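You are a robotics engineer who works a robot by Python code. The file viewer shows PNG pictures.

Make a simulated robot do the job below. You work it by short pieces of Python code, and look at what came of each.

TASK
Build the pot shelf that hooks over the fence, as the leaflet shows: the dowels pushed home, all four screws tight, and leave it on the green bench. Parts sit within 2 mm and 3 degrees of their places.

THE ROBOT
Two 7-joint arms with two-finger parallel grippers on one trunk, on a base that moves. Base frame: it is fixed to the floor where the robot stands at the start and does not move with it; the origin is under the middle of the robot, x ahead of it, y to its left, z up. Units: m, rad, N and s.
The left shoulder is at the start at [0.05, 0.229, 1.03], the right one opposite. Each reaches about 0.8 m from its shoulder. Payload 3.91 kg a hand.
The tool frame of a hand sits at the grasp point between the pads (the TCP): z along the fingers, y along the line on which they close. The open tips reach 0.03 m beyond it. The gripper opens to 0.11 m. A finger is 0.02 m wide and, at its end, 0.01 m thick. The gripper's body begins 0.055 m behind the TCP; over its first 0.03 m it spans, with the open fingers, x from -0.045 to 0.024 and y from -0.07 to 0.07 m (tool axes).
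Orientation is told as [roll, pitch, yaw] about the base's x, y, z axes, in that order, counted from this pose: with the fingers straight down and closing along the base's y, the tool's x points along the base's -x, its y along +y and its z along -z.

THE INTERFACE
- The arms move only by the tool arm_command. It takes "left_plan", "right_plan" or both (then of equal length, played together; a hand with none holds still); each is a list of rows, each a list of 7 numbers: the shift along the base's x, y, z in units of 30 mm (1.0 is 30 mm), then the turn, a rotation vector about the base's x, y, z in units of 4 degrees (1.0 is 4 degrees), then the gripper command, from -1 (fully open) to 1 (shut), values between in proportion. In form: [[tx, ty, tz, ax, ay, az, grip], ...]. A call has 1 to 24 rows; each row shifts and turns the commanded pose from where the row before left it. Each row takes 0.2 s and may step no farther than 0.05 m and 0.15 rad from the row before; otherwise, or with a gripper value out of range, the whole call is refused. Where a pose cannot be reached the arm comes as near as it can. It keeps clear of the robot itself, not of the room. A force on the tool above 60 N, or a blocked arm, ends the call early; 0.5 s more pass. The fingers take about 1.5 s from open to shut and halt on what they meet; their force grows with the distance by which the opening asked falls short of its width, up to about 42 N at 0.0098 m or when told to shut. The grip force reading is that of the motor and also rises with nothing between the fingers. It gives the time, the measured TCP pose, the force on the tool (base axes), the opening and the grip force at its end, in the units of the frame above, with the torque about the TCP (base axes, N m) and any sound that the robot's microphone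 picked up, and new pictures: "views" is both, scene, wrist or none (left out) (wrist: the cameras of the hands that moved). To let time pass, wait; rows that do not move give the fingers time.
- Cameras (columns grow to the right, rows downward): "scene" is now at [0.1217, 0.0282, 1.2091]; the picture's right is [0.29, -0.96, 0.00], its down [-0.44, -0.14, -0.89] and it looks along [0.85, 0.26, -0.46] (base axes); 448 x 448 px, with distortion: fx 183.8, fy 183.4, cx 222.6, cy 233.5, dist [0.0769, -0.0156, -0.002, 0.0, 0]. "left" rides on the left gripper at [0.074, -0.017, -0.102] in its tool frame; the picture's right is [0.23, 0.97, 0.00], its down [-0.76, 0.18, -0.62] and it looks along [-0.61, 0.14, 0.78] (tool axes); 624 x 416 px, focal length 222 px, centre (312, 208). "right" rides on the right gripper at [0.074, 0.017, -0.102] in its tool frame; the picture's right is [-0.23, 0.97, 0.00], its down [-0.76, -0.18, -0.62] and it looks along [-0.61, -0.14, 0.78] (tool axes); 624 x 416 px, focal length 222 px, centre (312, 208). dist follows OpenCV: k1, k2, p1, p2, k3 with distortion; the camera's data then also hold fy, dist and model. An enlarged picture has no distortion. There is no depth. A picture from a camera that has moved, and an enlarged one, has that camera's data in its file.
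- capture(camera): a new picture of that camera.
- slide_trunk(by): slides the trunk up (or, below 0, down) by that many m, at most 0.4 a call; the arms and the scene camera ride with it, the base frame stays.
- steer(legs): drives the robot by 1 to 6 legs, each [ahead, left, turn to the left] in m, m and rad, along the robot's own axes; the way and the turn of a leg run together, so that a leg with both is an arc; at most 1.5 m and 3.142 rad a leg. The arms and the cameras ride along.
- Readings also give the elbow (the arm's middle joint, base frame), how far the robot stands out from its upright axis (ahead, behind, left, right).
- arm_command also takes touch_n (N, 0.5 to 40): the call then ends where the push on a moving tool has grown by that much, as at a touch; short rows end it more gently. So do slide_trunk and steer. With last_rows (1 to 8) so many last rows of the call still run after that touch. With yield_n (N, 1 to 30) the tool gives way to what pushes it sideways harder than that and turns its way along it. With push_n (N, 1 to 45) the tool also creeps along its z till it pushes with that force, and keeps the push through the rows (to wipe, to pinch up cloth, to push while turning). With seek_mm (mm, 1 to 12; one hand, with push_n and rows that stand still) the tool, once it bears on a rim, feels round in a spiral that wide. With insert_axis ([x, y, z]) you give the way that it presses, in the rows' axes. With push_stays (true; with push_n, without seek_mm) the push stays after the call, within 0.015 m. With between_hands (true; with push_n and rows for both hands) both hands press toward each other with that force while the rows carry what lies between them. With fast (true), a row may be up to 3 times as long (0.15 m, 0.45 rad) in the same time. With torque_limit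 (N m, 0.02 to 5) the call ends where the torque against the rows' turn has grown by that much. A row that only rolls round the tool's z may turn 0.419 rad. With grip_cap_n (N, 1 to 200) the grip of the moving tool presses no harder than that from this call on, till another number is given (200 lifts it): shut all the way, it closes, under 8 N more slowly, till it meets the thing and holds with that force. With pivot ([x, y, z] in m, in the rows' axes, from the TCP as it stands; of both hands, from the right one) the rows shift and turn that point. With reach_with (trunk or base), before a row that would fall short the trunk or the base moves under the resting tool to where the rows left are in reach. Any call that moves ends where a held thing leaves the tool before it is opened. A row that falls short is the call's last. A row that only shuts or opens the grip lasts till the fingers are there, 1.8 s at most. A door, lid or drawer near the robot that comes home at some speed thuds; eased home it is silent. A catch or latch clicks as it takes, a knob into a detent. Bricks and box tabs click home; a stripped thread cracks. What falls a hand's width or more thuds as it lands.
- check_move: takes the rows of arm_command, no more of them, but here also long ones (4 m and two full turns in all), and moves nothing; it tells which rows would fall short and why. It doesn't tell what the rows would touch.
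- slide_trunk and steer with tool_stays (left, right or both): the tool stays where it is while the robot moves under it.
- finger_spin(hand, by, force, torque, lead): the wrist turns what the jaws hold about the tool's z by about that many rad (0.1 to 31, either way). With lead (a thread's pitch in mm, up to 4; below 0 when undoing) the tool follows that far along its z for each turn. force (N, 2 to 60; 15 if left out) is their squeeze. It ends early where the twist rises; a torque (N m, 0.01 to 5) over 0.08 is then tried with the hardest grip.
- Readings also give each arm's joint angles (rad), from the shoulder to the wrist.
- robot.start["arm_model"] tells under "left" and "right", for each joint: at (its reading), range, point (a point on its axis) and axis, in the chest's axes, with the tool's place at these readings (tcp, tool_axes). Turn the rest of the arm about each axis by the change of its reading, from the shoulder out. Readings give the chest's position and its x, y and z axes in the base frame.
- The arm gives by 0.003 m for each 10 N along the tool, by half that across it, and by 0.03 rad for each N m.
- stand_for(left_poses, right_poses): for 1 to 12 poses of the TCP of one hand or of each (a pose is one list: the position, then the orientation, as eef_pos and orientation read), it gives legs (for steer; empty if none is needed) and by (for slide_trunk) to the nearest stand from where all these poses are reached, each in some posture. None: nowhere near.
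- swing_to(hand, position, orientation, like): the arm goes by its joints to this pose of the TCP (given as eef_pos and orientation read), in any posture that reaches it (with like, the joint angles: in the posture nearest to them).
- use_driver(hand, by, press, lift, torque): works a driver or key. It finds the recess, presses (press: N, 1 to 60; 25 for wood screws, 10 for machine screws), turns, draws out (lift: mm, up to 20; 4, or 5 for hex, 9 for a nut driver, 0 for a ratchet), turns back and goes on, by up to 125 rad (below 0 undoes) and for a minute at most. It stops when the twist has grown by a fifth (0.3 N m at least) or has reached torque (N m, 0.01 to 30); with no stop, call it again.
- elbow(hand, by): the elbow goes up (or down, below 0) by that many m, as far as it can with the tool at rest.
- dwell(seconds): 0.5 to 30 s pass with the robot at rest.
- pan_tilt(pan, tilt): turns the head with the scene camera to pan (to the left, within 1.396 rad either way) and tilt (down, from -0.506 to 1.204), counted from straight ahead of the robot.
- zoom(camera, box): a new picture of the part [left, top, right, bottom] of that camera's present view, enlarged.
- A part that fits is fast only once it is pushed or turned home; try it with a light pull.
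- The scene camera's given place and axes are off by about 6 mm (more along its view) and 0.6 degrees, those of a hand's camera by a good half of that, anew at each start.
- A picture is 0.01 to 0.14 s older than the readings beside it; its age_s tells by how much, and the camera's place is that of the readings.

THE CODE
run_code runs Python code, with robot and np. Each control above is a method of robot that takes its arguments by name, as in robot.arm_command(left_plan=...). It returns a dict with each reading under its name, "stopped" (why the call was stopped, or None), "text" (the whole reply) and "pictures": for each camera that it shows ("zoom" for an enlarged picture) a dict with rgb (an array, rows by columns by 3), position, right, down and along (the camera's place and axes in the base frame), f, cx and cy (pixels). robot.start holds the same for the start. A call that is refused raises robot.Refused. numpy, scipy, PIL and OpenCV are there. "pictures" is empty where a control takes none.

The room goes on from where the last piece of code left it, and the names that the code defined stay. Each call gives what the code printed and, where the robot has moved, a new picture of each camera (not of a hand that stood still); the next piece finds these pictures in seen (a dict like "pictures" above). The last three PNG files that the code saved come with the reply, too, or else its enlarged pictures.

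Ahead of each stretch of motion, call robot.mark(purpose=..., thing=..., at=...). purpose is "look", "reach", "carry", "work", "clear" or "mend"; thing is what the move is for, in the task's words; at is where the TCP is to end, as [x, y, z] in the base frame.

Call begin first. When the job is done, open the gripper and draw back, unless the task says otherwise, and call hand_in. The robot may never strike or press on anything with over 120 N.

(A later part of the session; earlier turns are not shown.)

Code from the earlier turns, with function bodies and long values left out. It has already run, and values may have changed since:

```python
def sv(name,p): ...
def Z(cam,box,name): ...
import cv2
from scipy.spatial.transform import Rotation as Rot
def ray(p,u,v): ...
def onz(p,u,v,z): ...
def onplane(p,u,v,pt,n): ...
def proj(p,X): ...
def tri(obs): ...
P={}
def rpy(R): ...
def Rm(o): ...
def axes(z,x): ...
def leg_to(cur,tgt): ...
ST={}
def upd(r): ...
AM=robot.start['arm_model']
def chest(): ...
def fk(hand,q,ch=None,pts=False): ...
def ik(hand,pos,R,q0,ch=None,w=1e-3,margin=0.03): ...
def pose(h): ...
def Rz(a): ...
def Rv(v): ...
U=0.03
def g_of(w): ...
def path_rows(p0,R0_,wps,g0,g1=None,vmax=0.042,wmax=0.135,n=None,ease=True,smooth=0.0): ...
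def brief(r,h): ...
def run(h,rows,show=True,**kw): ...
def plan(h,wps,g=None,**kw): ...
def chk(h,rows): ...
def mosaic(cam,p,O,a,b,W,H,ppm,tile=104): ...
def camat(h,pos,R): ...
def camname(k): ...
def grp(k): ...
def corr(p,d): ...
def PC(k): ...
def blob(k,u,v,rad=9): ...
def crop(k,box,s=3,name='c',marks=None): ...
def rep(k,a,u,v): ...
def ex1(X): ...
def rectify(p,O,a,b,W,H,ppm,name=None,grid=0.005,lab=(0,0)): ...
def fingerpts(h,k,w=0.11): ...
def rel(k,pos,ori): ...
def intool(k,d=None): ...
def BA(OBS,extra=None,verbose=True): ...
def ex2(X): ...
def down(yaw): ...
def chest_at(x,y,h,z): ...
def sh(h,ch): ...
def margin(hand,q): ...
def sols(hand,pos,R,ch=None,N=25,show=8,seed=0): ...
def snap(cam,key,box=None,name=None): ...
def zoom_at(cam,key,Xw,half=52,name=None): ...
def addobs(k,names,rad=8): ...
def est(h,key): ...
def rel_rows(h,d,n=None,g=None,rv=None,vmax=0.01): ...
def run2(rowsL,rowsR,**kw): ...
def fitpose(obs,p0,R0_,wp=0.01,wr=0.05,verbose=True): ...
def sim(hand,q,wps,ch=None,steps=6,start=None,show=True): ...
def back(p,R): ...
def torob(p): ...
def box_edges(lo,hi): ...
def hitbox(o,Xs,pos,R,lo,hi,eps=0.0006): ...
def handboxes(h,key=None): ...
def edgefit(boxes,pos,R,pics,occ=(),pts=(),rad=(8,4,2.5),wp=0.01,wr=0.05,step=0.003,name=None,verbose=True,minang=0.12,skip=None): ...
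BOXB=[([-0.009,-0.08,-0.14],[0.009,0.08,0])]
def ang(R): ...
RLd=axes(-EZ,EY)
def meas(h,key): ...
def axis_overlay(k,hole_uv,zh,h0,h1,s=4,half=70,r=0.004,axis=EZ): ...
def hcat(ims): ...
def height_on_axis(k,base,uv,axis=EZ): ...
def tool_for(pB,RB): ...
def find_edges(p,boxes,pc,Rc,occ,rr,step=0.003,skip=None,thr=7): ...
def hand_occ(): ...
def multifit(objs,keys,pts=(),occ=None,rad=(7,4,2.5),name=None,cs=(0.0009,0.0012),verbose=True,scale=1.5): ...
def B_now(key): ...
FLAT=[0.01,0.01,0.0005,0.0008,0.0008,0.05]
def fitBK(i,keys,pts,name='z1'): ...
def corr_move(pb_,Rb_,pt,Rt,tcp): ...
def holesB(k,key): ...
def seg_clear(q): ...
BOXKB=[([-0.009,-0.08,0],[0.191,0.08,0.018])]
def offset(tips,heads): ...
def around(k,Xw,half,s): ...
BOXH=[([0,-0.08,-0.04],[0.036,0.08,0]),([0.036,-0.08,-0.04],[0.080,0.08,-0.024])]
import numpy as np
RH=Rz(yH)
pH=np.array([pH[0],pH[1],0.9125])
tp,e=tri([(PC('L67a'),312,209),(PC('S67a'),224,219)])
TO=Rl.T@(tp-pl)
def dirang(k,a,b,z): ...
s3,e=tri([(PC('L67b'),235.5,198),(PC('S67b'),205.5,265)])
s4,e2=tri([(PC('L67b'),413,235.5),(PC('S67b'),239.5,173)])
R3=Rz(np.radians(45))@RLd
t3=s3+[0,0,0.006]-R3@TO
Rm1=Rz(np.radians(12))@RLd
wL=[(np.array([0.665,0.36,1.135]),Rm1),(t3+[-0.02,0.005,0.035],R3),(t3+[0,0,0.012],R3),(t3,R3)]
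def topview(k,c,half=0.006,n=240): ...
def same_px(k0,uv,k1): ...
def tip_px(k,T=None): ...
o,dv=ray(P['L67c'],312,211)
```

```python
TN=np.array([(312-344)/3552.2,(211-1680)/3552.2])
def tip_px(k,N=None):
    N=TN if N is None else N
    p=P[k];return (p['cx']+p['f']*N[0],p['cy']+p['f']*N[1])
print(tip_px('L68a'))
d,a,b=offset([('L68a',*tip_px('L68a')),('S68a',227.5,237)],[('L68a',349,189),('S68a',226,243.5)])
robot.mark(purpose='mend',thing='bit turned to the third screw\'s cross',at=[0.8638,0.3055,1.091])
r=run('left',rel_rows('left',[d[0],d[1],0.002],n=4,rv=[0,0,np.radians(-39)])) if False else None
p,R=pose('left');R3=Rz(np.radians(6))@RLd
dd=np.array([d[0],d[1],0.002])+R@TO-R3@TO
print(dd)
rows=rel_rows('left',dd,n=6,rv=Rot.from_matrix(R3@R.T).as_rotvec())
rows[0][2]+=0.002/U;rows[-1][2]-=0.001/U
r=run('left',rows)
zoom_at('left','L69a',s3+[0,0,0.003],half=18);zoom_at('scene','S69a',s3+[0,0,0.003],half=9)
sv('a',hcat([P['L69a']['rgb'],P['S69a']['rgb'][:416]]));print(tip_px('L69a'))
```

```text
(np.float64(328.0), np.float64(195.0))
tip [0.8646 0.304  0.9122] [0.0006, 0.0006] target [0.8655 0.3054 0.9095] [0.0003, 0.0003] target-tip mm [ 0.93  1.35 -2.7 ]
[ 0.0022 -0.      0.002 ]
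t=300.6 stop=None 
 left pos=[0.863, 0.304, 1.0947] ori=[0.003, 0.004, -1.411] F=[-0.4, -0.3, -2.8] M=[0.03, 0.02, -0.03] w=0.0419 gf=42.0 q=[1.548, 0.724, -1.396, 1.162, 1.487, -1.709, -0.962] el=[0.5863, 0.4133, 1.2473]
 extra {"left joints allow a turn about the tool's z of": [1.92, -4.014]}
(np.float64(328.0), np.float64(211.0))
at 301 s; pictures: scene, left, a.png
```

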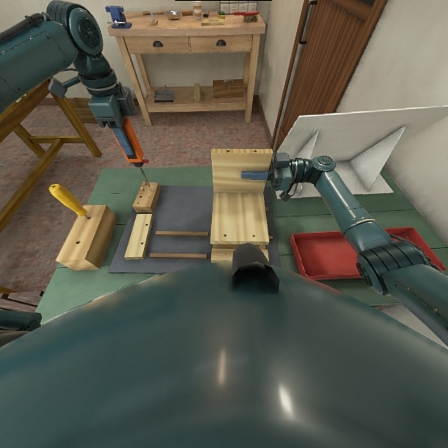

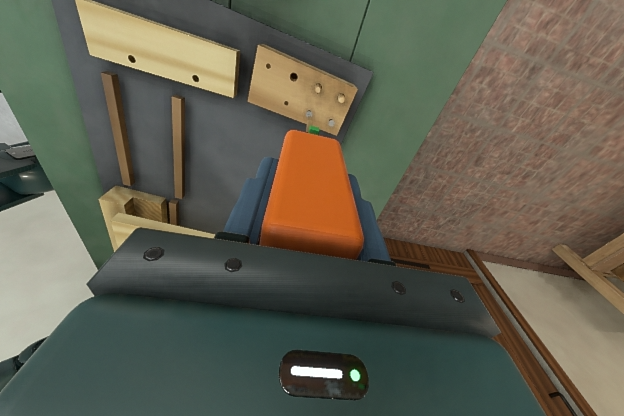

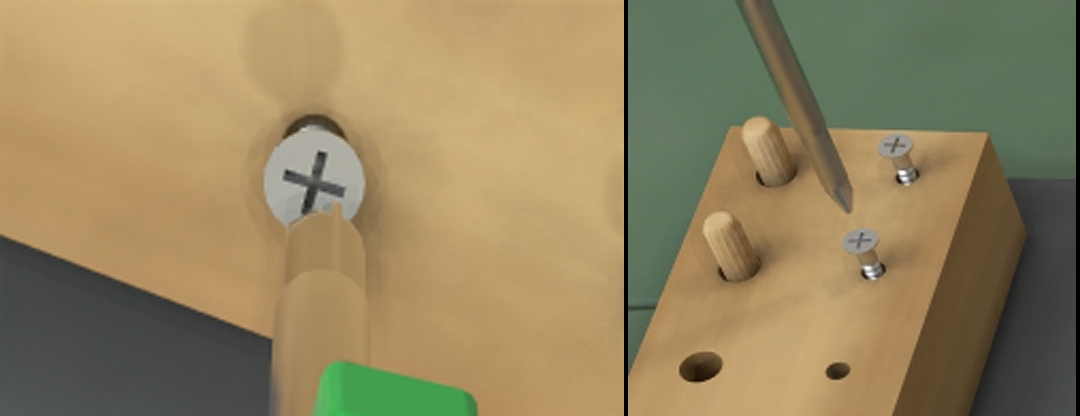

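```python
d,a,b=offset([('L69a',*tip_px('L69a')),('S69a',222,213)],[('L69a',314.5,183.5),('S69a',233,241)])
robot.mark(purpose='reach',thing='third screw',at=[float(x) for x in pose('left')[0]+d+[0,0,-0.003]])
rows=rel_rows('left',[d[0],d[1],-0.002],n=1)+rel_rows('left',[0,0,d[2]+0.002-0.006],n=6)
r=run('left',rows,touch_n=3.5)
zoom_at('left','L70a',s3+[0,0,0.003],half=18);zoom_at('scene','S70a',s3+[0,0,0.003],half=9)
sv('a',hcat([P['L70a']['rgb'],P['S70a']['rgb'][:416]]));print(tip_px('L70a'))
```

```text
tip [0.8651 0.3047 0.9188] [0.0004, 0.0004] target [0.8641 0.3044 0.9117] [0.0004, 0.0004] target-tip mm [-1.01 -0.35 -7.12]
t=302.8 stop=stopped in row 7 (left hand): the force on the tool changed by as much as was asked; the commanded pose now lies on the row's line, as far along as the tool got 
 left pos=[0.8612, 0.3034, 1.0843] ori=[0.005, 0.004, -1.411] F=[-0.3, 0.0, -3.3] M=[0.02, -0.03, -0.01] w=0.0419 gf=42.5 q=[1.525, 0.735, -1.395, 1.183, 1.478, -1.689, -0.951] el=[0.5839, 0.4181, 1.2386]
 extra {"left joints allow a turn about the tool's z of": [1.92, -4.014], 'stopped in row 7 (left hand)': "the force on the tool changed by as much as was asked; the commanded pose now lies on the row's line, as far along as the tool got"}
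(np.float64(328.0), np.float64(179.0))
at 303 s; pictures: scene, left, a.png
```

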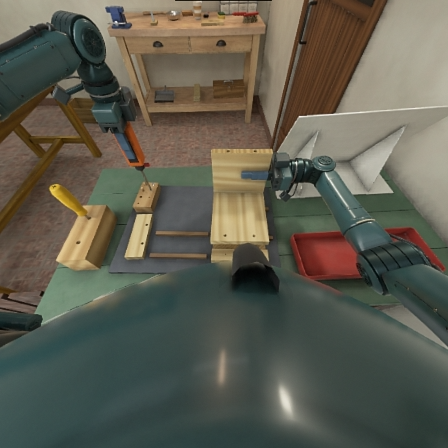

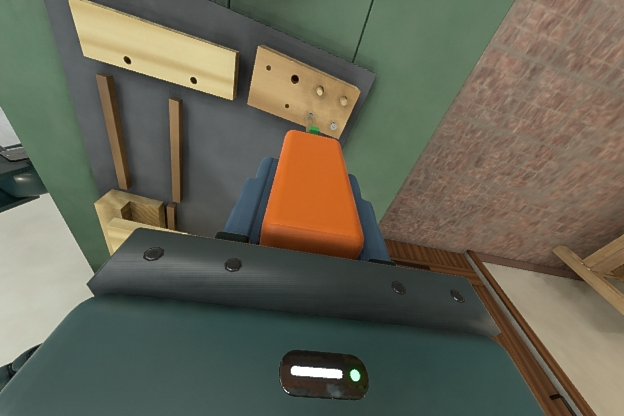

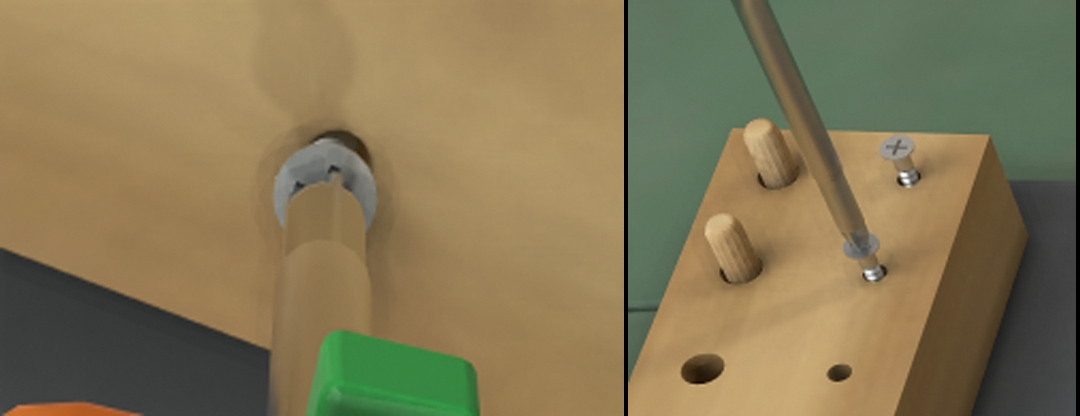

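```python
robot.mark(purpose='carry',thing='third screw',at=[0.621,0.022,1.17])
r=run('left',rel_rows('left',[0,0,0.012],n=2)+rel_rows('left',[0,0,0.034],n=3))
pl,Rl=pose('left');st_=pl+Rl@[0,0,0.2]
zoom_at('left','L71a',st_,half=18);zoom_at('scene','S71a',st_,half=14)
sv('a',hcat([P['L71a']['rgb'],P['S71a']['rgb'][:416]]))
```

```text
t=304.3 stop=None 
 left pos=[0.8634, 0.3053, 1.1273] ori=[0.003, 0.004, -1.409] F=[1.1, 0.2, -2.0] M=[-0.02, -0.02, -0.02] w=0.0419 gf=42.4 q=[1.597, 0.714, -1.365, 1.145, 1.491, -1.78, -0.967] el=[0.5878, 0.4109, 1.2582]
 extra {"left joints allow a turn about the tool's z of": [1.92, -4.014]}
at 304 s; pictures: scene, left, a.png
```

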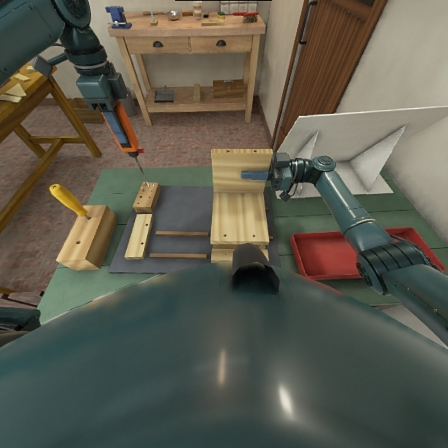

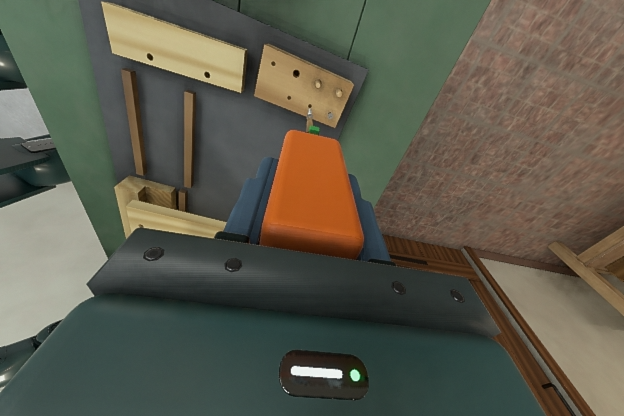

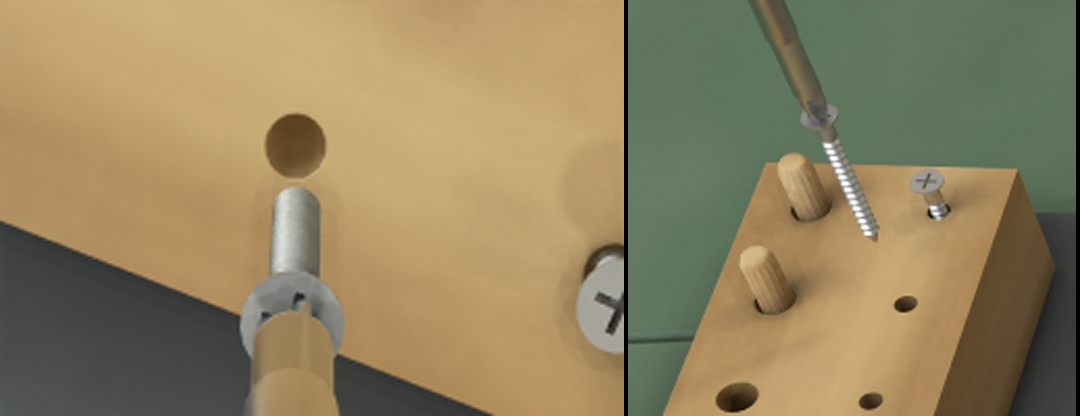

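```python
pl,Rl=meas('left','L71a')
sp,e=tri([(PC('L71a'),296.5,200),(PC('S71a'),247,240)]);SO=Rl.T@(sp-pl);print(sp,e,SO)
p_=P['L71a'];SN=np.array([(296.5-p_['cx'])/p_['f'],(200-p_['cy'])/p_['f']])
hm=pH+RH@[0.018,-0.04,0];hp=pH+RH@[0.018,0.04,0]
th3=np.array([hm[0],hm[1],0.958])-RLd@SO
wL=[(np.array([0.835,0.275,1.175]),RLd),(np.array([0.65,0.07,1.183]),RLd),(th3+[0,0.01,0.01],RLd),(th3,RLd)]
q=sim('left',np.array(ST['left_joint angles']),wL+[(th3+[0,0,-0.065],RLd)])
rows=plan('left',wL,vmax=0.03);chk('left',rows);print(AM['left']['range'])
```

```text
[0.8634 0.3043 0.922 ] [0.0002, 0.0002] [-0.0016 -0.0003  0.2058]
[0.835 0.275 1.175] [ 1.66  0.73 -1.33  1.28  1.55 -1.88 -0.94] m 0.13 err 0.0 el [0.585 0.415 1.274]
[0.65  0.07  1.183] [ 1.7   0.51 -1.29  1.97  1.81 -1.84  0.  ] m 0.12 err 0.0 el [0.618 0.356 1.288]
[ 0.625 -0.046  1.174] [ 1.73  0.14 -1.35  1.79  1.78 -1.78  0.18] m 0.18 err 0.0 el [0.644 0.247 1.299]
[ 0.625 -0.056  1.164] [ 1.71  0.11 -1.36  1.77  1.75 -1.76  0.18] m 0.23 err 0.0 el [0.645 0.238 1.294]
[ 0.625 -0.056  1.099] [ 1.61  0.13 -1.47  1.82  1.63 -1.66  0.19] m 0.26 err 0.0 el [0.649 0.242 1.26 ]
every row is in reach
[[-1.15192, 2.96706], [-0.40143, 2.56563], [-2.56563, 2.56563], [0.03491, 2.51327], [-2.86234, 2.86234], [-2.00713, 2.00713], [-3.00197, 3.00197]]
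at 304 s; pictures: scene
```

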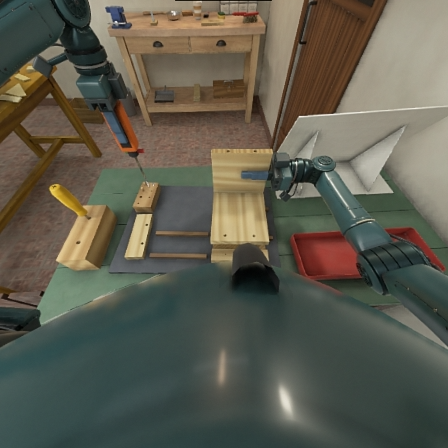

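```python
snap('right','R71')
pB,RB=B_now('R71')
zoom_at('scene','S71b',np.array([0.74,-0.02,0.96]),half=65)
robot.mark(purpose='carry',thing='third screw',at=[float(x) for x in th3])
r=run('left',rows)
snap('left','L72');snap('right','R72')
zoom_at('left','L72a',np.array([0.66,-0.018,0.92]),half=110,name='a')
```

```text
t=308.1 stop=None 
 left pos=[0.6254, -0.06, 1.1651] ori=[0.004, 0.006, -1.526] F=[-0.2, 0.6, -3.1] M=[0.01, -0.01, 0.04] w=0.0419 gf=41.6 q=[1.815, 0.11, -1.459, 1.751, 1.833, -1.667, 0.157] el=[0.6382, 0.2384, 1.322]
 extra {"left joints allow a turn about the tool's z of": [3.142, -3.491]}
at 308 s; pictures: scene, left, a.png
```

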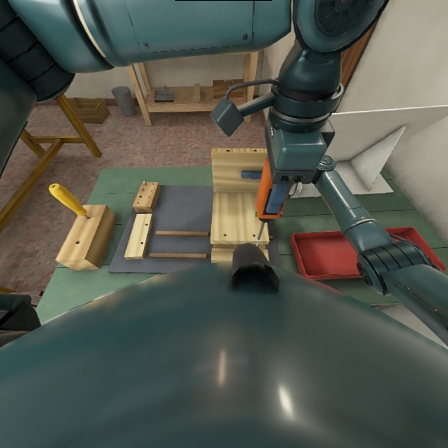

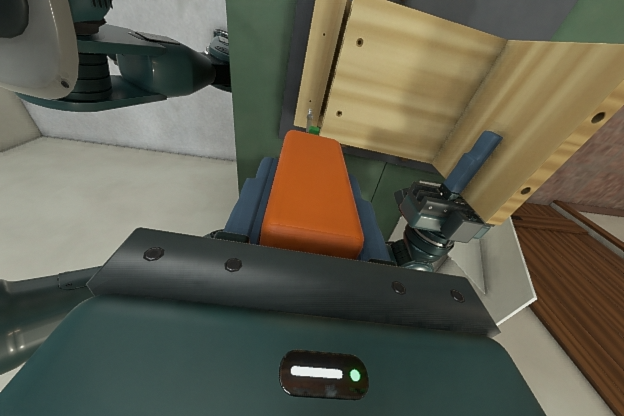

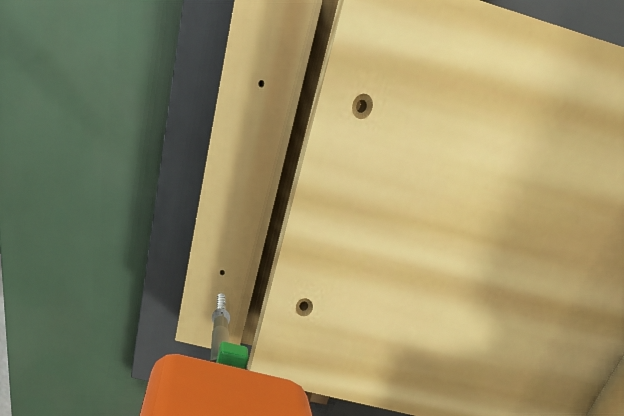

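```python
snap('left','L72p',[300,14,384,70]);snap('left','L72m',[282,84,366,140])
zoom_at('scene','S72b',np.array([0.74,-0.02,0.96]),half=65)
sv('b',hcat([P['L72p']['rgb'],P['L72m']['rgb']]))
pB,RB=B_now('R72')
def px(k,uv,k0='L72a'):
    a=P[k0];b=P[k];return (b['cx']+b['f']*(uv[0]-a['cx'])/a['f'],b['cy']+b['f']*(uv[1]-a['cy'])/a['f'])
ppil=blob('L72p',*px('L72p',(261,83)),rad=14);mpil=blob('L72m',*px('L72m',(222,272)),rad=14)
pk=blob('L72p',*px('L72p',(362,105)),rad=38);mk=blob('L72m',*px('L72m',(304,307)),rad=32)
print(ppil,mpil,pk,mk)
objs={'H':dict(boxes=BOXH,pos=pH,R=RH,sig=FLAT),'A':dict(boxes=BOXB+BOXKB,pos=pB,R=RB,sig=[0.003]*3+[0.015]*3)}
pts=[('L72p','H',[0.018,0.04,0],*ppil),('L72m','H',[0.018,-0.04,0],*mpil)]
O=multifit(objs,['L72','S71b','L72a','R72'],pts=pts,name='a')
print(Rot.from_matrix(O['H'][1]).as_rotvec(),Rot.from_matrix(O['A'][1]@np.diag([-1,1,-1.])).as_rotvec())
```

```text
(np.float64(178.6153846153846), np.float64(152.3230769230769)) (np.float64(209.45180722891567), np.float64(128.0)) (np.float64(444.2839416058394), np.float64(210.93211678832117)) (np.float64(424.57573812580233), np.float64(218.0346598202824))
n 1218 med 0.16 {'L72': [-0.6, 1.0, -1.1, 1.2, -0.8, 1.2], 'R72': [-0.4, 0.7, 0.1, -0.0, 0.0, -0.1], 'S71': [-0.5, 0.2, 0.4, -0.7, -0.3, -1.6]}
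H [ 0.6057 -0.0202  0.912 ] moved [ 0.6 -1.4 -0.5 -0.1  0.   2.2] sd [0.57 0.6  0.39 0.79 0.8  1.45]
A [ 0.8364 -0.0065  0.9506] moved [-0.5  1.   0.9 -1.3 -1.9  5. ] sd [0.55 0.61 0.45 1.44 1.87 1.12]
[-0.0001  0.      0.0483] [ 0.0019 -0.0044  0.0511]
at 308 s; pictures: b.png, a.png
```

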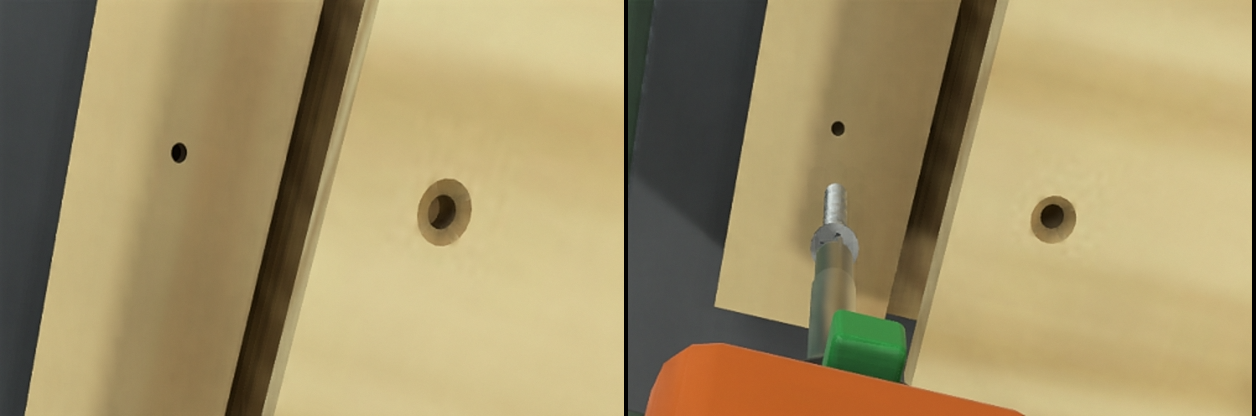

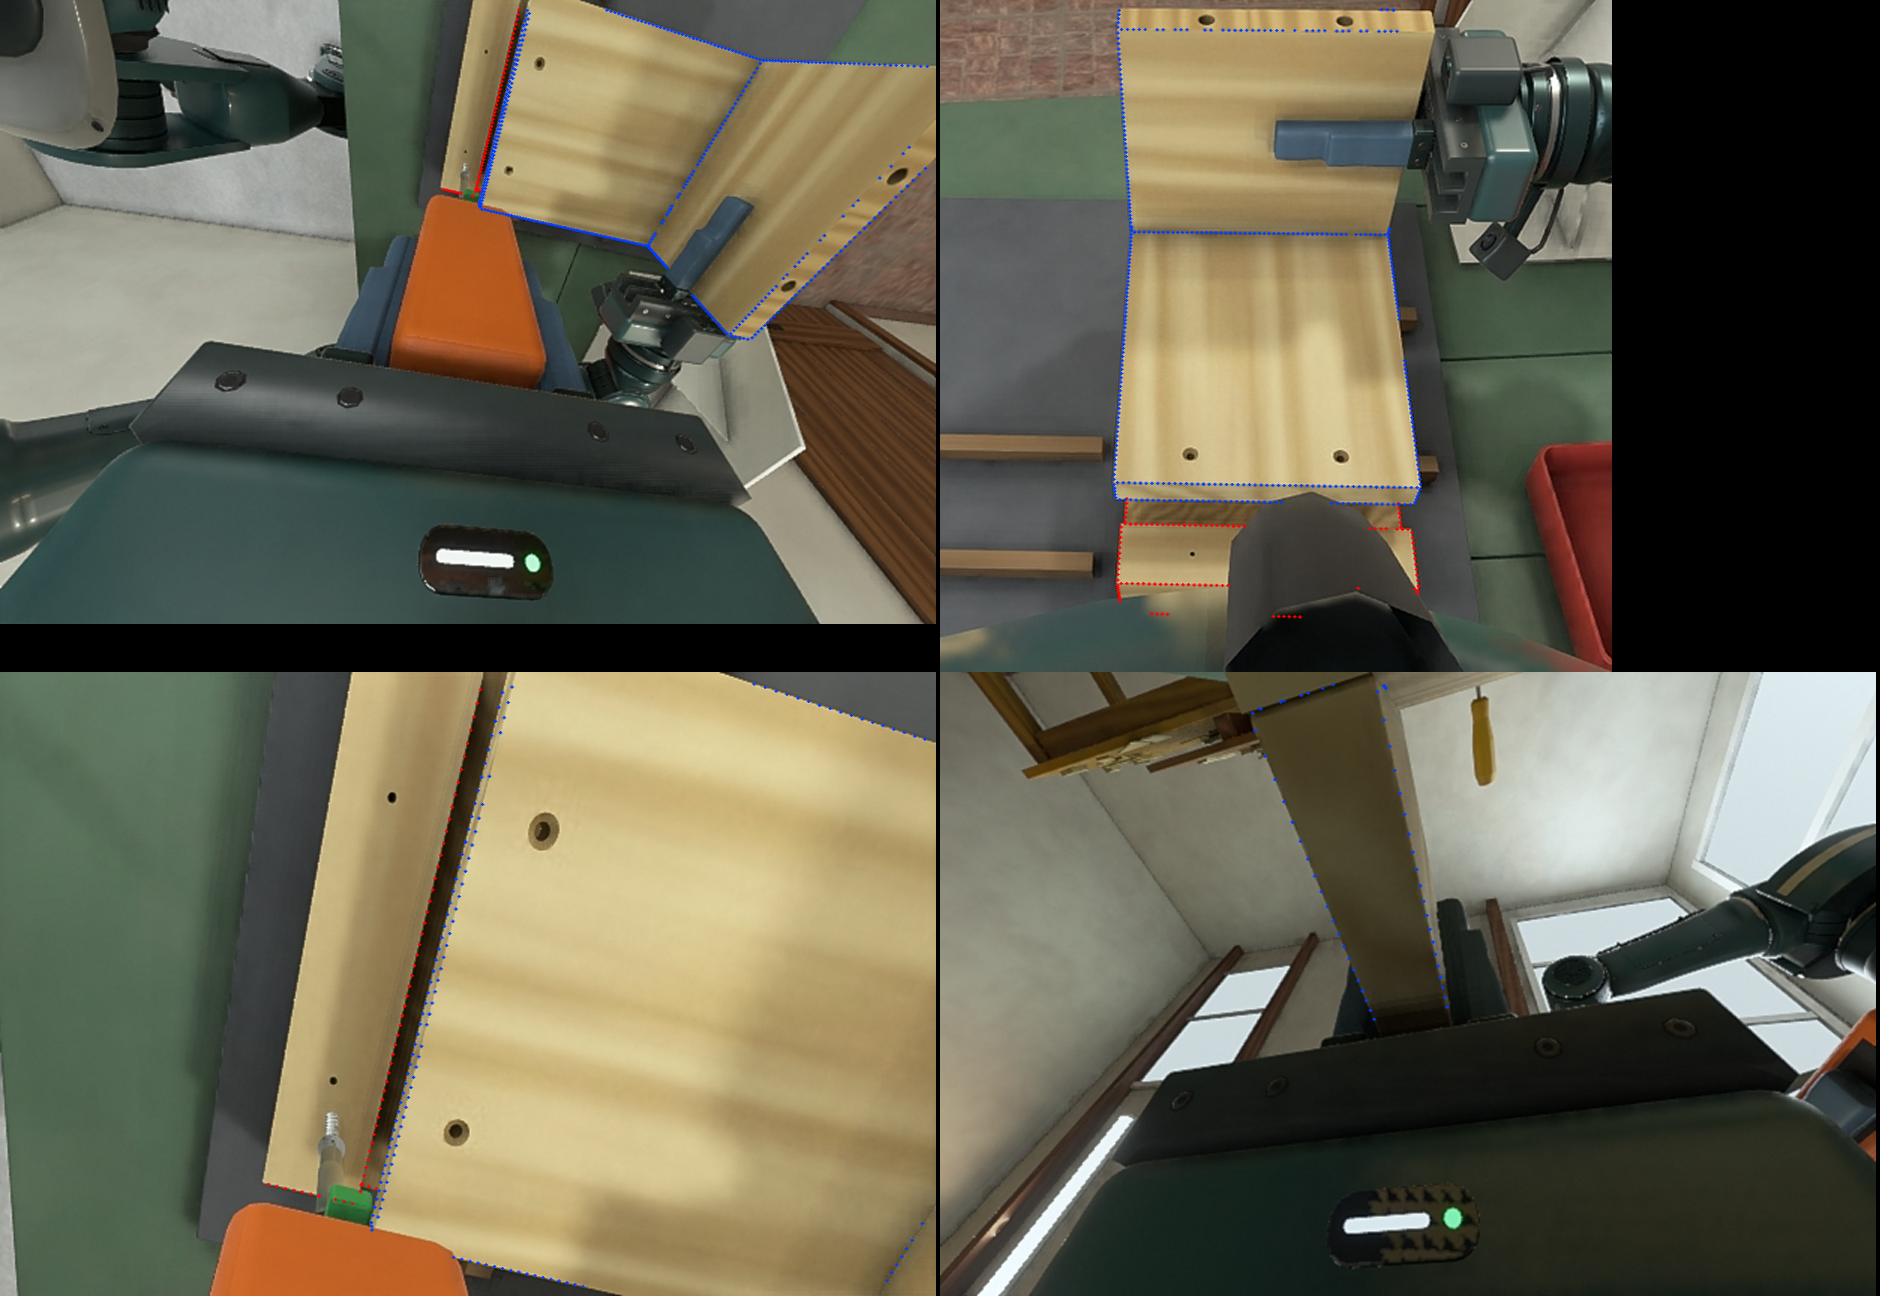

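```python
KP=[0.173,0.04,0];KM=[0.173,-0.04,0]
pts2=pts+[('L72p','A',KP,*pk),('L72m','A',KM,*mk)]*2+pts
objs={'H':dict(boxes=BOXH,pos=O['H'][0],R=O['H'][1],sig=FLAT),'A':dict(boxes=BOXB+BOXKB,pos=O['A'][0],R=O['A'][1],sig=[0.003]*3+[0.015]*3)}
O=multifit(objs,['L72','S71b','L72a','R72'],pts=pts2)
pH,RH=O['H'];RH=Rz(Rot.from_matrix(RH).as_rotvec()[2]);pA,RA=O['A']
RBf=RH@np.diag([-1,1,-1.]);pBf=pH+RH@[0.191,0,0.018]
tcp=pose('right')[0]
d,rv=corr_move(pA,RA,pBf+[0,0,0.003],RBf,tcp);print(d,rv)
robot.mark(purpose='carry',thing='back onto the hook',at=[float(x) for x in tcp+d])
rows=rel_rows('right',[d[0]*0.8,d[1]*0.8,d[2]*0.55],n=3,rv=rv)+rel_rows('right',[d[0]*0.2,d[1]*0.2,d[2]*0.45],n=2)
r=run('right',rows)
snap('left','L73');snap('right','R73');snap('left','L73p',[300,14,384,70]);snap('left','L73m',[282,84,366,140])
zoom_at('left','L73a',np.array([0.66,-0.018,0.92]),half=110)
zoom_at('scene','S73b',np.array([0.70,-0.02,0.96]),half=65)
sv('b',hcat([P['L73p']['rgb'],P['L73m']['rgb']]));sv('a',hcat([P['L73a']['rgb'],P['S73b']['rgb'][:416]]))
```

```text
n 1247 med 0.18 {'L72': [-0.7, 0.8, -0.9, 1.1, -0.4, 1.1], 'R72': [-0.6, 0.4, -0.2, -0.0, -0.0, -0.1], 'S71': [-0.6, 0.2, 0.6, -0.7, -0.2, -1.5]}
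H [ 0.6056 -0.0202  0.9118] moved [-0.   0.  -0.2 -0.1 -0.  -0. ] sd [0.57 0.6  0.39 0.79 0.8  1.3 ]
A [ 0.8365 -0.0066  0.9501] moved [ 0.1 -0.  -0.5 -1.   2.  -1. ] sd [0.55 0.61 0.44 1.36 1.74 0.99]
[-0.0399 -0.0043 -0.0172] [-0.0009  0.0023 -0.0018]
t=309.5 stop=None 
 right pos=[0.7971, -0.048, 1.0088] ori=[-0.187, -1.561, 1.801] F=[-0.8, 0.3, -4.9] M=[-0.15, -0.23, -0.02] w=0.0176 gf=41.9 q=[0.613, 0.293, -0.49, 1.173, 2.047, -1.325, -1.506] el=[0.5167, -0.315, 1.0108]
 extra {"right joints allow a turn about the tool's z of": [4.887, -1.571]}
at 309 s; pictures: scene, right, b.png, a.png
```

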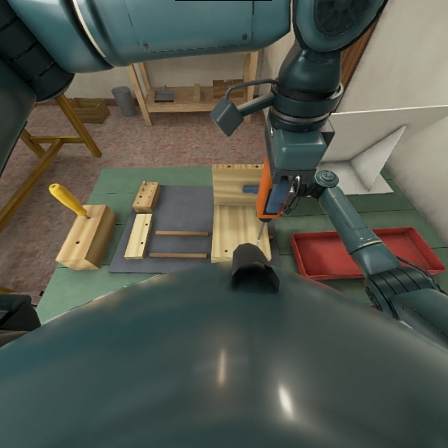

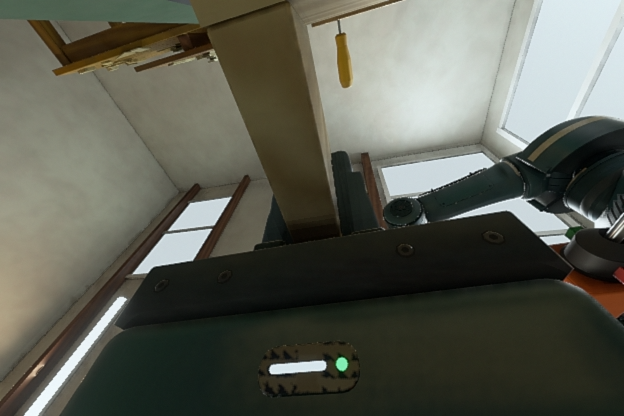

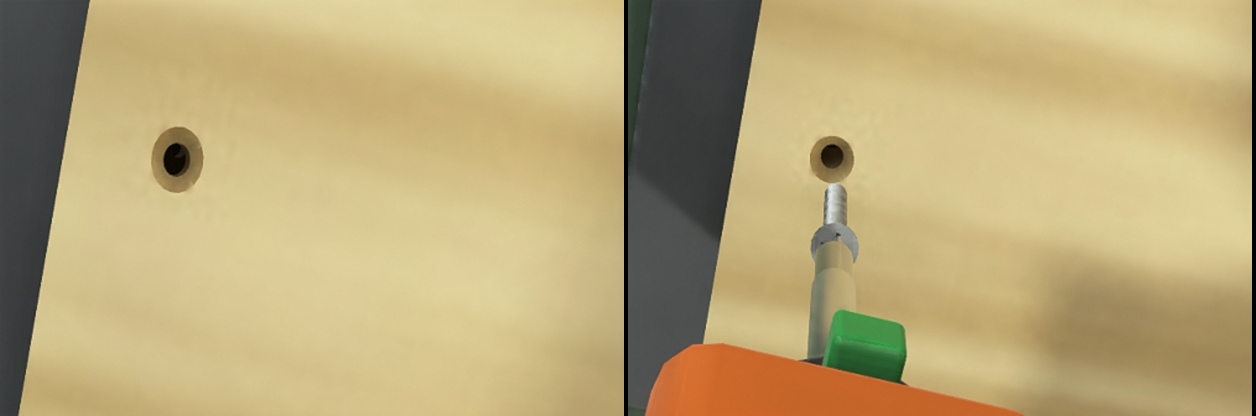

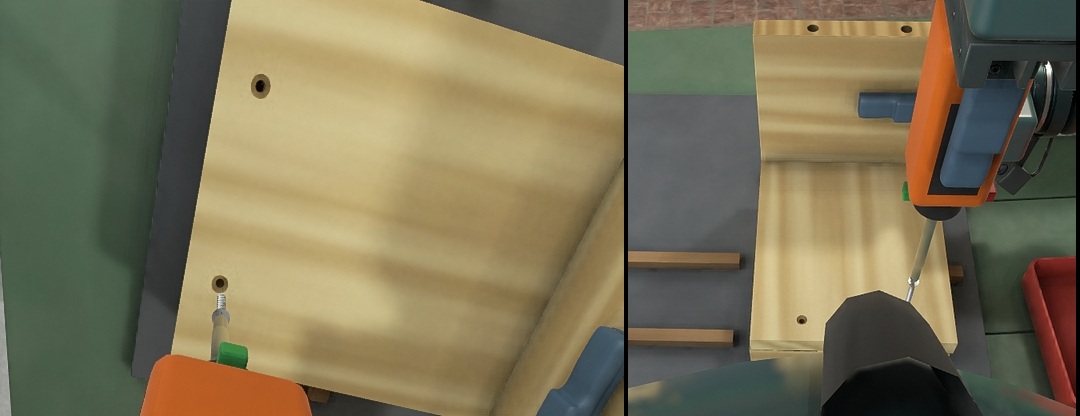

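```python
def blob2(k,u,v,rad,frac=0.12):
    im=P[k]['rgb'].astype(float)[...,1];u0,v0=int(round(u)),int(round(v))
    w=cv2.GaussianBlur(im,(3,3),0)[v0-rad:v0+rad+1,u0-rad:u0+rad+1];bg=np.median(np.r_[w[0],w[-1],w[:,0],w[:,-1]])
    m=(w<bg*(1-frac)).astype(np.uint8);n,lab=cv2.connectedComponents(m);m=(lab==lab[rad,rad]).astype(np.uint8)
    cs,_=cv2.findContours(m,cv2.RETR_EXTERNAL,cv2.CHAIN_APPROX_NONE);(cx,cy),(a,b),t=cv2.fitEllipse(cv2.convexHull(cs[0]))
    return (u0-rad+cx,v0-rad+cy,a,b)
print(P['L72p']['position'],P['L73p']['position'])
def holes(kp,km,up,um,z):
    a=blob2(kp,*up,40);b=blob2(km,*um,25);print(np.round(a,1),np.round(b,1))
    return onz(PC('L72p'),a[0],a[1],z),onz(PC('L72m'),b[0],b[1],z)
Pp=onz(PC('L72p'),*ppil,0.913);Pm=onz(PC('L72m'),*mpil,0.913);print(Pp,Pm,np.linalg.norm(Pp-Pm))
for z in (0.932,0.934):
    Kp,Km=holes('L73p','L73m',(177,159),(204,159),z);print(z,(Pp-Kp)*1000,(Pm-Km)*1000,np.linalg.norm(Kp-Km))
print(np.abs(P['L72a']['rgb'][:,:150].astype(int)-P['L73a']['rgb'][:,:150]).mean(), cv2.phaseCorrelate(P['L72']['rgb'][:120,:290,1].astype(np.float32),P['L73']['rgb'][:120,:290,1].astype(np.float32)))
sv('a',hcat([crop('L73p',(137,119,217,199),5,None),crop('S73b',(110,325,200,375),8,None)]))
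```

```text
[0.6045 0.0137 1.2659] [0.6043 0.014  1.2663]
[0.6223 0.0205 0.913 ] [ 0.6262 -0.0589  0.913 ] 0.07953198988334717
[176.7 159.   52.7  67.1] [203.2 159.1  45.4  48.2]
0.932 [  0.9167   0.9934 -19.    ] [  0.7862   1.4353 -19.    ] 0.07997982383879691
[176.7 159.   52.7  67.1] [203.2 159.1  45.4  48.2]
0.934 [  1.0094   0.9998 -21.    ] [  0.903    0.9652 -21.    ] 0.07950268627942336
8.565726495726496 ((-0.37841772454058287, -0.6777493349897767), 0.9777568944295247)
at 309 s; pictures: a.png
```

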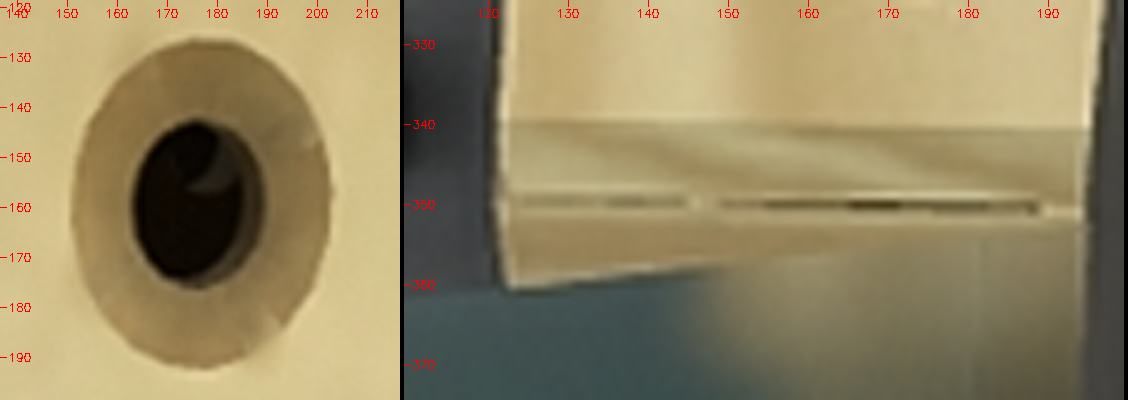

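```python
def shift_between(k0,k1,box):
    a=P[k0]['rgb'][box[1]:box[3],box[0]:box[2]].astype(np.float32).mean(2);b=P[k1]['rgb'][box[1]:box[3],box[0]:box[2]].astype(np.float32).mean(2)
    M=np.eye(2,3,dtype=np.float32)
    cc,M=cv2.findTransformECC(a,b,M,cv2.MOTION_TRANSLATION,(cv2.TERM_CRITERIA_EPS|cv2.TERM_CRITERIA_COUNT,200,1e-6),None,3)
    return M[:,2],cc
print(P['L72a']['cx'],P['L73a']['cx'],P['L72a']['cy'],P['L73a']['cy'],P['L72a']['f'],P['L73a']['f'])
print(shift_between('L72','L73',(225,90,292,200)),shift_between('L72','L73',(545,0,620,35)),shift_between('L72','L73',(360,160,400,235)))
print(shift_between('L72a','L73a',(120,350,145,400)))
def edge_u(k,v0,v1,u0,u1):
    im=P[k]['rgb'].astype(float);g=im[v0:v1,u0:u1,1]-im[v0:v1,u0:u1,2];g=cv2.GaussianBlur(g,(5,5),0);d=np.abs(np.diff(g,axis=1));d=np.maximum(d-0.4*d.max(1,keepdims=True),0)
    return ((d*np.arange(d.shape[1])).sum(1)/d.sum(1)).mean()+u0
print(edge_u('L72p',0,60,0,45),edge_u('L73p',0,60,0,45))
for z in (0.932,0.934):
    sh=np.array([-0.38,-0.68])*624/84
    Kp=onz(PC('L72p'),176.7-sh[0],159-sh[1],z);Km=onz(PC('L72m'),203.2-sh[0],159.1-sh[1],z);print(z,(Pp-Kp)*1000,(Pm-Km)*1000)
pB,RB=B_now('R73')
objs={'A':dict(boxes=BOXB+BOXKB,pos=pB,R=RB,sig=[0.003]*3+[0.015]*3),'H':dict(boxes=BOXH,pos=pH,R=RH,sig=[0.0005]*3+[0.001]*3)}
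O=multifit(objs,['L73','L73a','R73'],pts=[('L73p','A',KP,176.7,159),('L73m','A',KM,203.2,159.1),('L73p','H',[0.018,0.04,0],176,147.3)]*2)
print(Rot.from_matrix(O['A'][1]@np.diag([-1,1,-1.])).as_rotvec(),O['H'][1].T@(O['A'][0]+O['A'][1]@KP-O['H'][0]),O['H'][1].T@(O['A'][0]+O['A'][1]@KM-O['H'][0]))
```

```text
227.1 227.1 574.5 574.5 628.3 628.3
Traceback (most recent call last):
  File "code149", line 8, in <module>
    print(shift_between('L72','L73',(225,90,292,200)),shift_between('L72','L73',(545,0,620,35)),shift_between('L72','L73',(360,160,400,235)))
                                                                                                ~~~~~~~~~~~~~^^^^^^^^^^^^^^^^^^^^^^^^^^^^^^^
  File "code149", line 5, in shift_between
    cc,M=cv2.findTransformECC(a,b,M,cv2.MOTION_TRANSLATION,(cv2.TERM_CRITERIA_EPS|cv2.TERM_CRITERIA_COUNT,200,1e-6),None,3)
         ~~~~~~~~~~~~~~~~~~~~^^^^^^^^^^^^^^^^^^^^^^^^^^^^^^^^^^^^^^^^^^^^^^^^^^^^^^^^^^^^^^^^^^^^^^^^^^^^^^^^^^^^^^^^^^^^^^
cv2.error: OpenCV(4.12.0) /io/opencv/modules/video/src/ecc.cpp:589: error: (-7:Iterations do not converge) The algorithm stopped before its convergence. The correlation is going to be minimized. Images may be uncorrelated or non-overlapped in function 'findTransformECC'
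at 309 s; pictures: none, as the robot has not moved
```

```python
for k0,k1,b in [('L72','L73',(225,90,292,200)),('L72','L73',(545,0,620,35)),('L72a','L73a',(120,350,145,400))]:
    try: print(shift_between(k0,k1,b))
    except Exception as e: print('fail')
def edge_u(k,v0,v1,u0,u1):
    im=P[k]['rgb'].astype(float);g=im[v0:v1,u0:u1,1]-im[v0:v1,u0:u1,2];g=cv2.GaussianBlur(g,(5,5),0);d=np.abs(np.diff(g,axis=1));d=np.maximum(d-0.4*d.max(1,keepdims=True),0)
    return ((d*np.arange(d.shape[1])).sum(1)/d.sum(1)).mean()+u0
print(edge_u('L72m',0,60,0,35),edge_u('L73m',0,60,0,35))
for z in (0.932,0.934):
    sh=np.array([-0.38,-0.68])*624/84
    Kp=onz(PC('L72p'),176.7-sh[0],159-sh[1],z);Km=onz(PC('L72m'),203.2-sh[0],159.1-sh[1],z);print(z,(Pp-Kp)*1000,(Pm-Km)*1000)
pB,RB=B_now('R73')
objs={'A':dict(boxes=BOXB+BOXKB,pos=pB,R=RB,sig=[0.003]*3+[0.015]*3),'H':dict(boxes=BOXH,pos=pH,R=RH,sig=[0.0005]*3+[0.001]*3)}
O=multifit(objs,['L73','L73a','R73'],pts=[('L73p','A',KP,176.7,159),('L73m','A',KM,203.2,159.1),('L73p','H',[0.018,0.04,0],176,147.3)]*2)
print(Rot.from_matrix(O['A'][1]@np.diag([-1,1,-1.])).as_rotvec(),O['H'][1].T@(O['A'][0]+O['A'][1]@KP-O['H'][0]),O['H'][1].T@(O['A'][0]+O['A'][1]@KM-O['H'][0]))
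```

```text
(array([-0.0594, -0.2996], dtype=float32), 0.993600072428853)
(array([-1.9357, -2.1544], dtype=float32), 0.7712068443613839)
(array([-0.336 , -2.2728], dtype=float32), 0.8745757235766244)
20.82944070486417 19.53314381454601
0.932 [  0.2908   1.4872 -19.    ] [  0.0254   2.1492 -19.    ]
0.934 [  0.3873   1.4906 -21.    ] [  0.1468   1.6748 -21.    ]
n 510 med 0.22 {'L73': [-0.2, 0.3, -0.3, -0.1, -0.1, -0.1], 'R73': [-0.7, 0.2, -0.8, 0.0, -0.0, -0.2]}
A [ 0.796  -0.0117  0.9331] moved [ 0.2  1.6  1.3 -2.7 -3.1  5.8] sd [0.4  0.44 0.72 1.5  2.2  1.25]
H [ 0.6055 -0.02    0.9118] moved [-0.2  0.2 -0.  -0.   0.   0. ] sd [0.4  0.41 0.5  1.   1.   1.  ]
[-0.0006 -0.0067  0.0518] [0.0175 0.0385 0.0201] [ 0.0178 -0.0415  0.0201]
at 309 s; pictures: none, as the robot has not moved
```

```python
robot.mark(purpose='carry',thing='back onto the hook',at=[0.7974,-0.0465,1.0052])
rows=rel_rows('right',[0.0003,0.0015,0],n=1)+rel_rows('right',[0,0,-0.0036],n=3)+[[0,0,0,0,0,0,1.0]]*2
r=run('right',rows)
snap('left','L74');snap('right','R74');snap('left','L74p',[300,14,384,70]);snap('left','L74m',[282,84,366,140]);snap('left','L74q',[309,24,339,44])
zoom_at('left','L74a',np.array([0.66,-0.018,0.92]),half=110)
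zoom_at('scene','S74b',np.array([0.61,0.04,0.92]),half=15)
sv('b',hcat([P['L74q']['rgb'],P['L74m']['rgb']]));sv('a',P['S74b'])
```

```text
t=310.7 stop=None 
 right pos=[0.7992, -0.0446, 1.0072] ori=[0.317, -1.56, 1.302] F=[0.1, -0.5, -4.8] M=[-0.11, -0.1, 0.07] w=0.0176 gf=42.0 q=[0.62, 0.283, -0.494, 1.15, 2.044, -1.328, -1.513] el=[0.5182, -0.3117, 1.0098]
 extra {'left_mean force': [0.15, -0.69, -3.33], 'right_mean force': [-0.11, -0.7, -3.82], "right joints allow a turn about the tool's z of": [4.887, -1.396]}
at 311 s; pictures: scene, right, b.png, a.png
```

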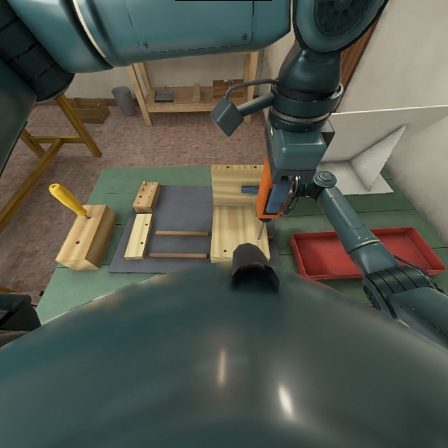

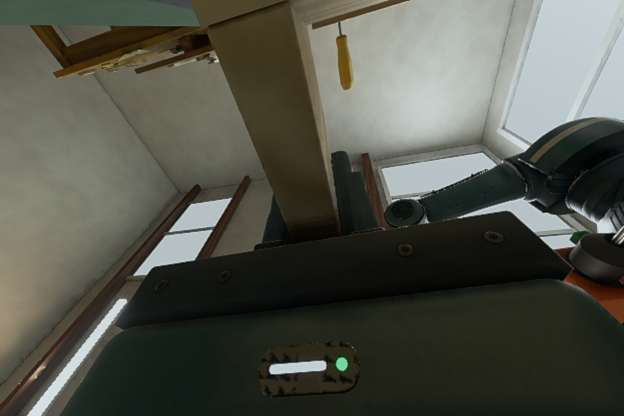

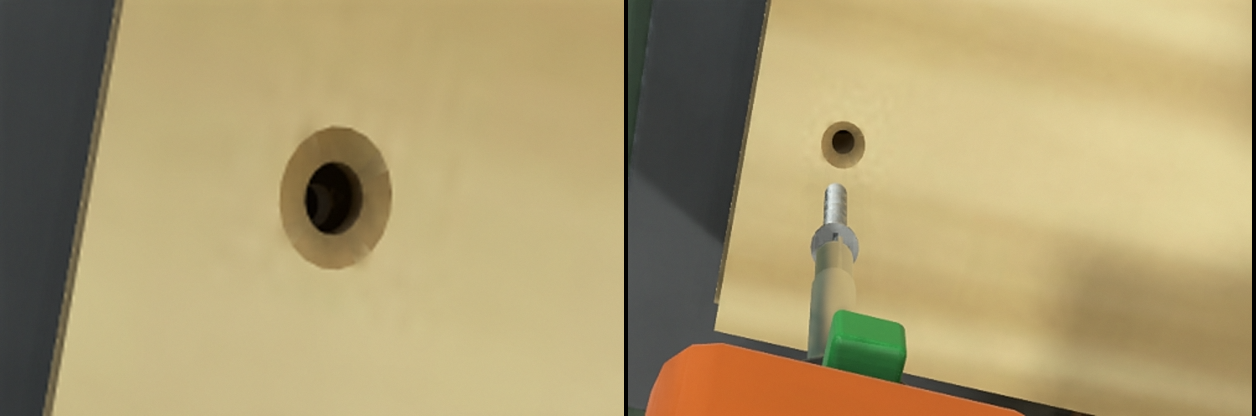

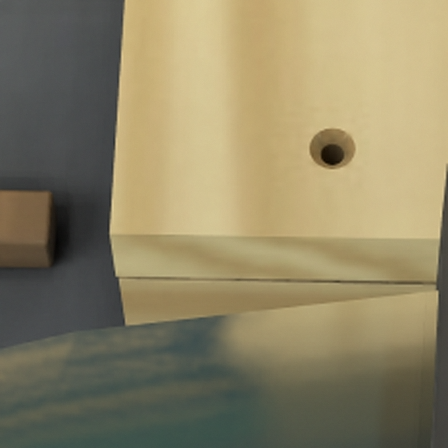

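```python
def enh(k,box,s=6,gain=4):
    im=P[k]['rgb'][box[1]:box[3],box[0]:box[2]].astype(float);im=(255*(im/255)**0.45).astype(np.uint8)
    return cv2.resize(im,None,fx=s,fy=s,interpolation=cv2.INTER_CUBIC)
c=PC('L74q');top=onz(c,335.5,197.5,0.931);print(top,proj(c,top-[0,0,0.018]),(onz(c,306,202,0.913)-top)*1000)
Km=onz(PC('L74m'),215,144.5,0.931);Kp=onz(PC('L74m'),*px('L74m',(335.5,197.5),'L74q'),0.931);print(Kp,Km,np.arctan2(-(Kp-Km)[0],(Kp-Km)[1]),np.arctan2(-(Pp-Pm)[0],(Pp-Pm)[1]))
print('hook corner',onz(PC('L74m'),86.5,303,0.913),'K corner',onz(PC('L74m'),86.5,330.5,0.931))
sv('a',hcat([enh('L74q',(295,155,375,240)),crop('L74m',(60,260,145,345),6,None)]))
```

```text
[0.6228 0.0219 0.931 ] [[323.7638 196.1042]] [ -1.2313  -0.7251 -18.    ]
[0.6228 0.0219 0.931 ] [ 0.627  -0.0576  0.931 ] 0.05255625274027242 0.049167874373916794
hook corner [ 0.6103 -0.099   0.913 ] K corner [ 0.6113 -0.0984  0.931 ]
at 311 s; pictures: a.png
```

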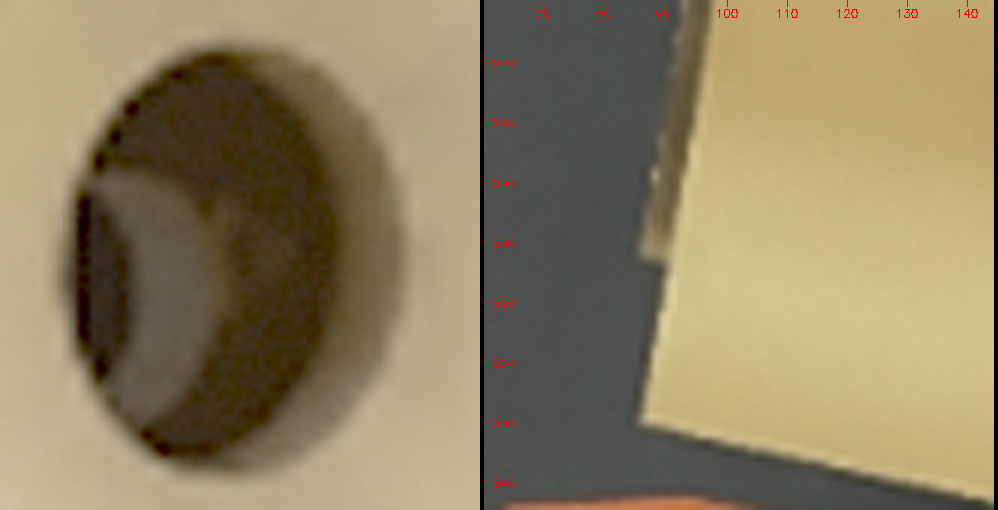

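```python
r=run('right',rel_rows('right',[-0.0008,-0.0006,0],n=1)+[[0,0,0,0,0,0,1.0]]*2)
snap('left','L75');snap('right','R75');snap('left','L75m',[282,84,366,140]);snap('left','L75q',[309,24,339,44])
zoom_at('scene','S75b',np.array([0.61,0.04,0.92]),half=15)
sv('b',hcat([P['L75q']['rgb'],P['L75m']['rgb']]));sv('a',hcat([enh('L75q',(285,155,365,230)),P['S75b']['rgb']]))
```

```text
t=311.4 stop=None 
 right pos=[0.7982, -0.0456, 1.0056] ori=[0.694, -1.558, 0.92] F=[1.6, 0.5, -2.4] M=[-0.05, 0.03, -0.06] w=0.0176 gf=41.9 q=[0.613, 0.286, -0.492, 1.159, 2.044, -1.325, -1.508] el=[0.5153, -0.3113, 1.0102]
 extra {'left_mean force': [-0.21, -0.44, -3.74], 'right_mean force': [0.46, 0.52, -2.67], "right joints allow a turn about the tool's z of": [4.887, -1.396]}
at 311 s; pictures: scene, right, b.png, a.png
```

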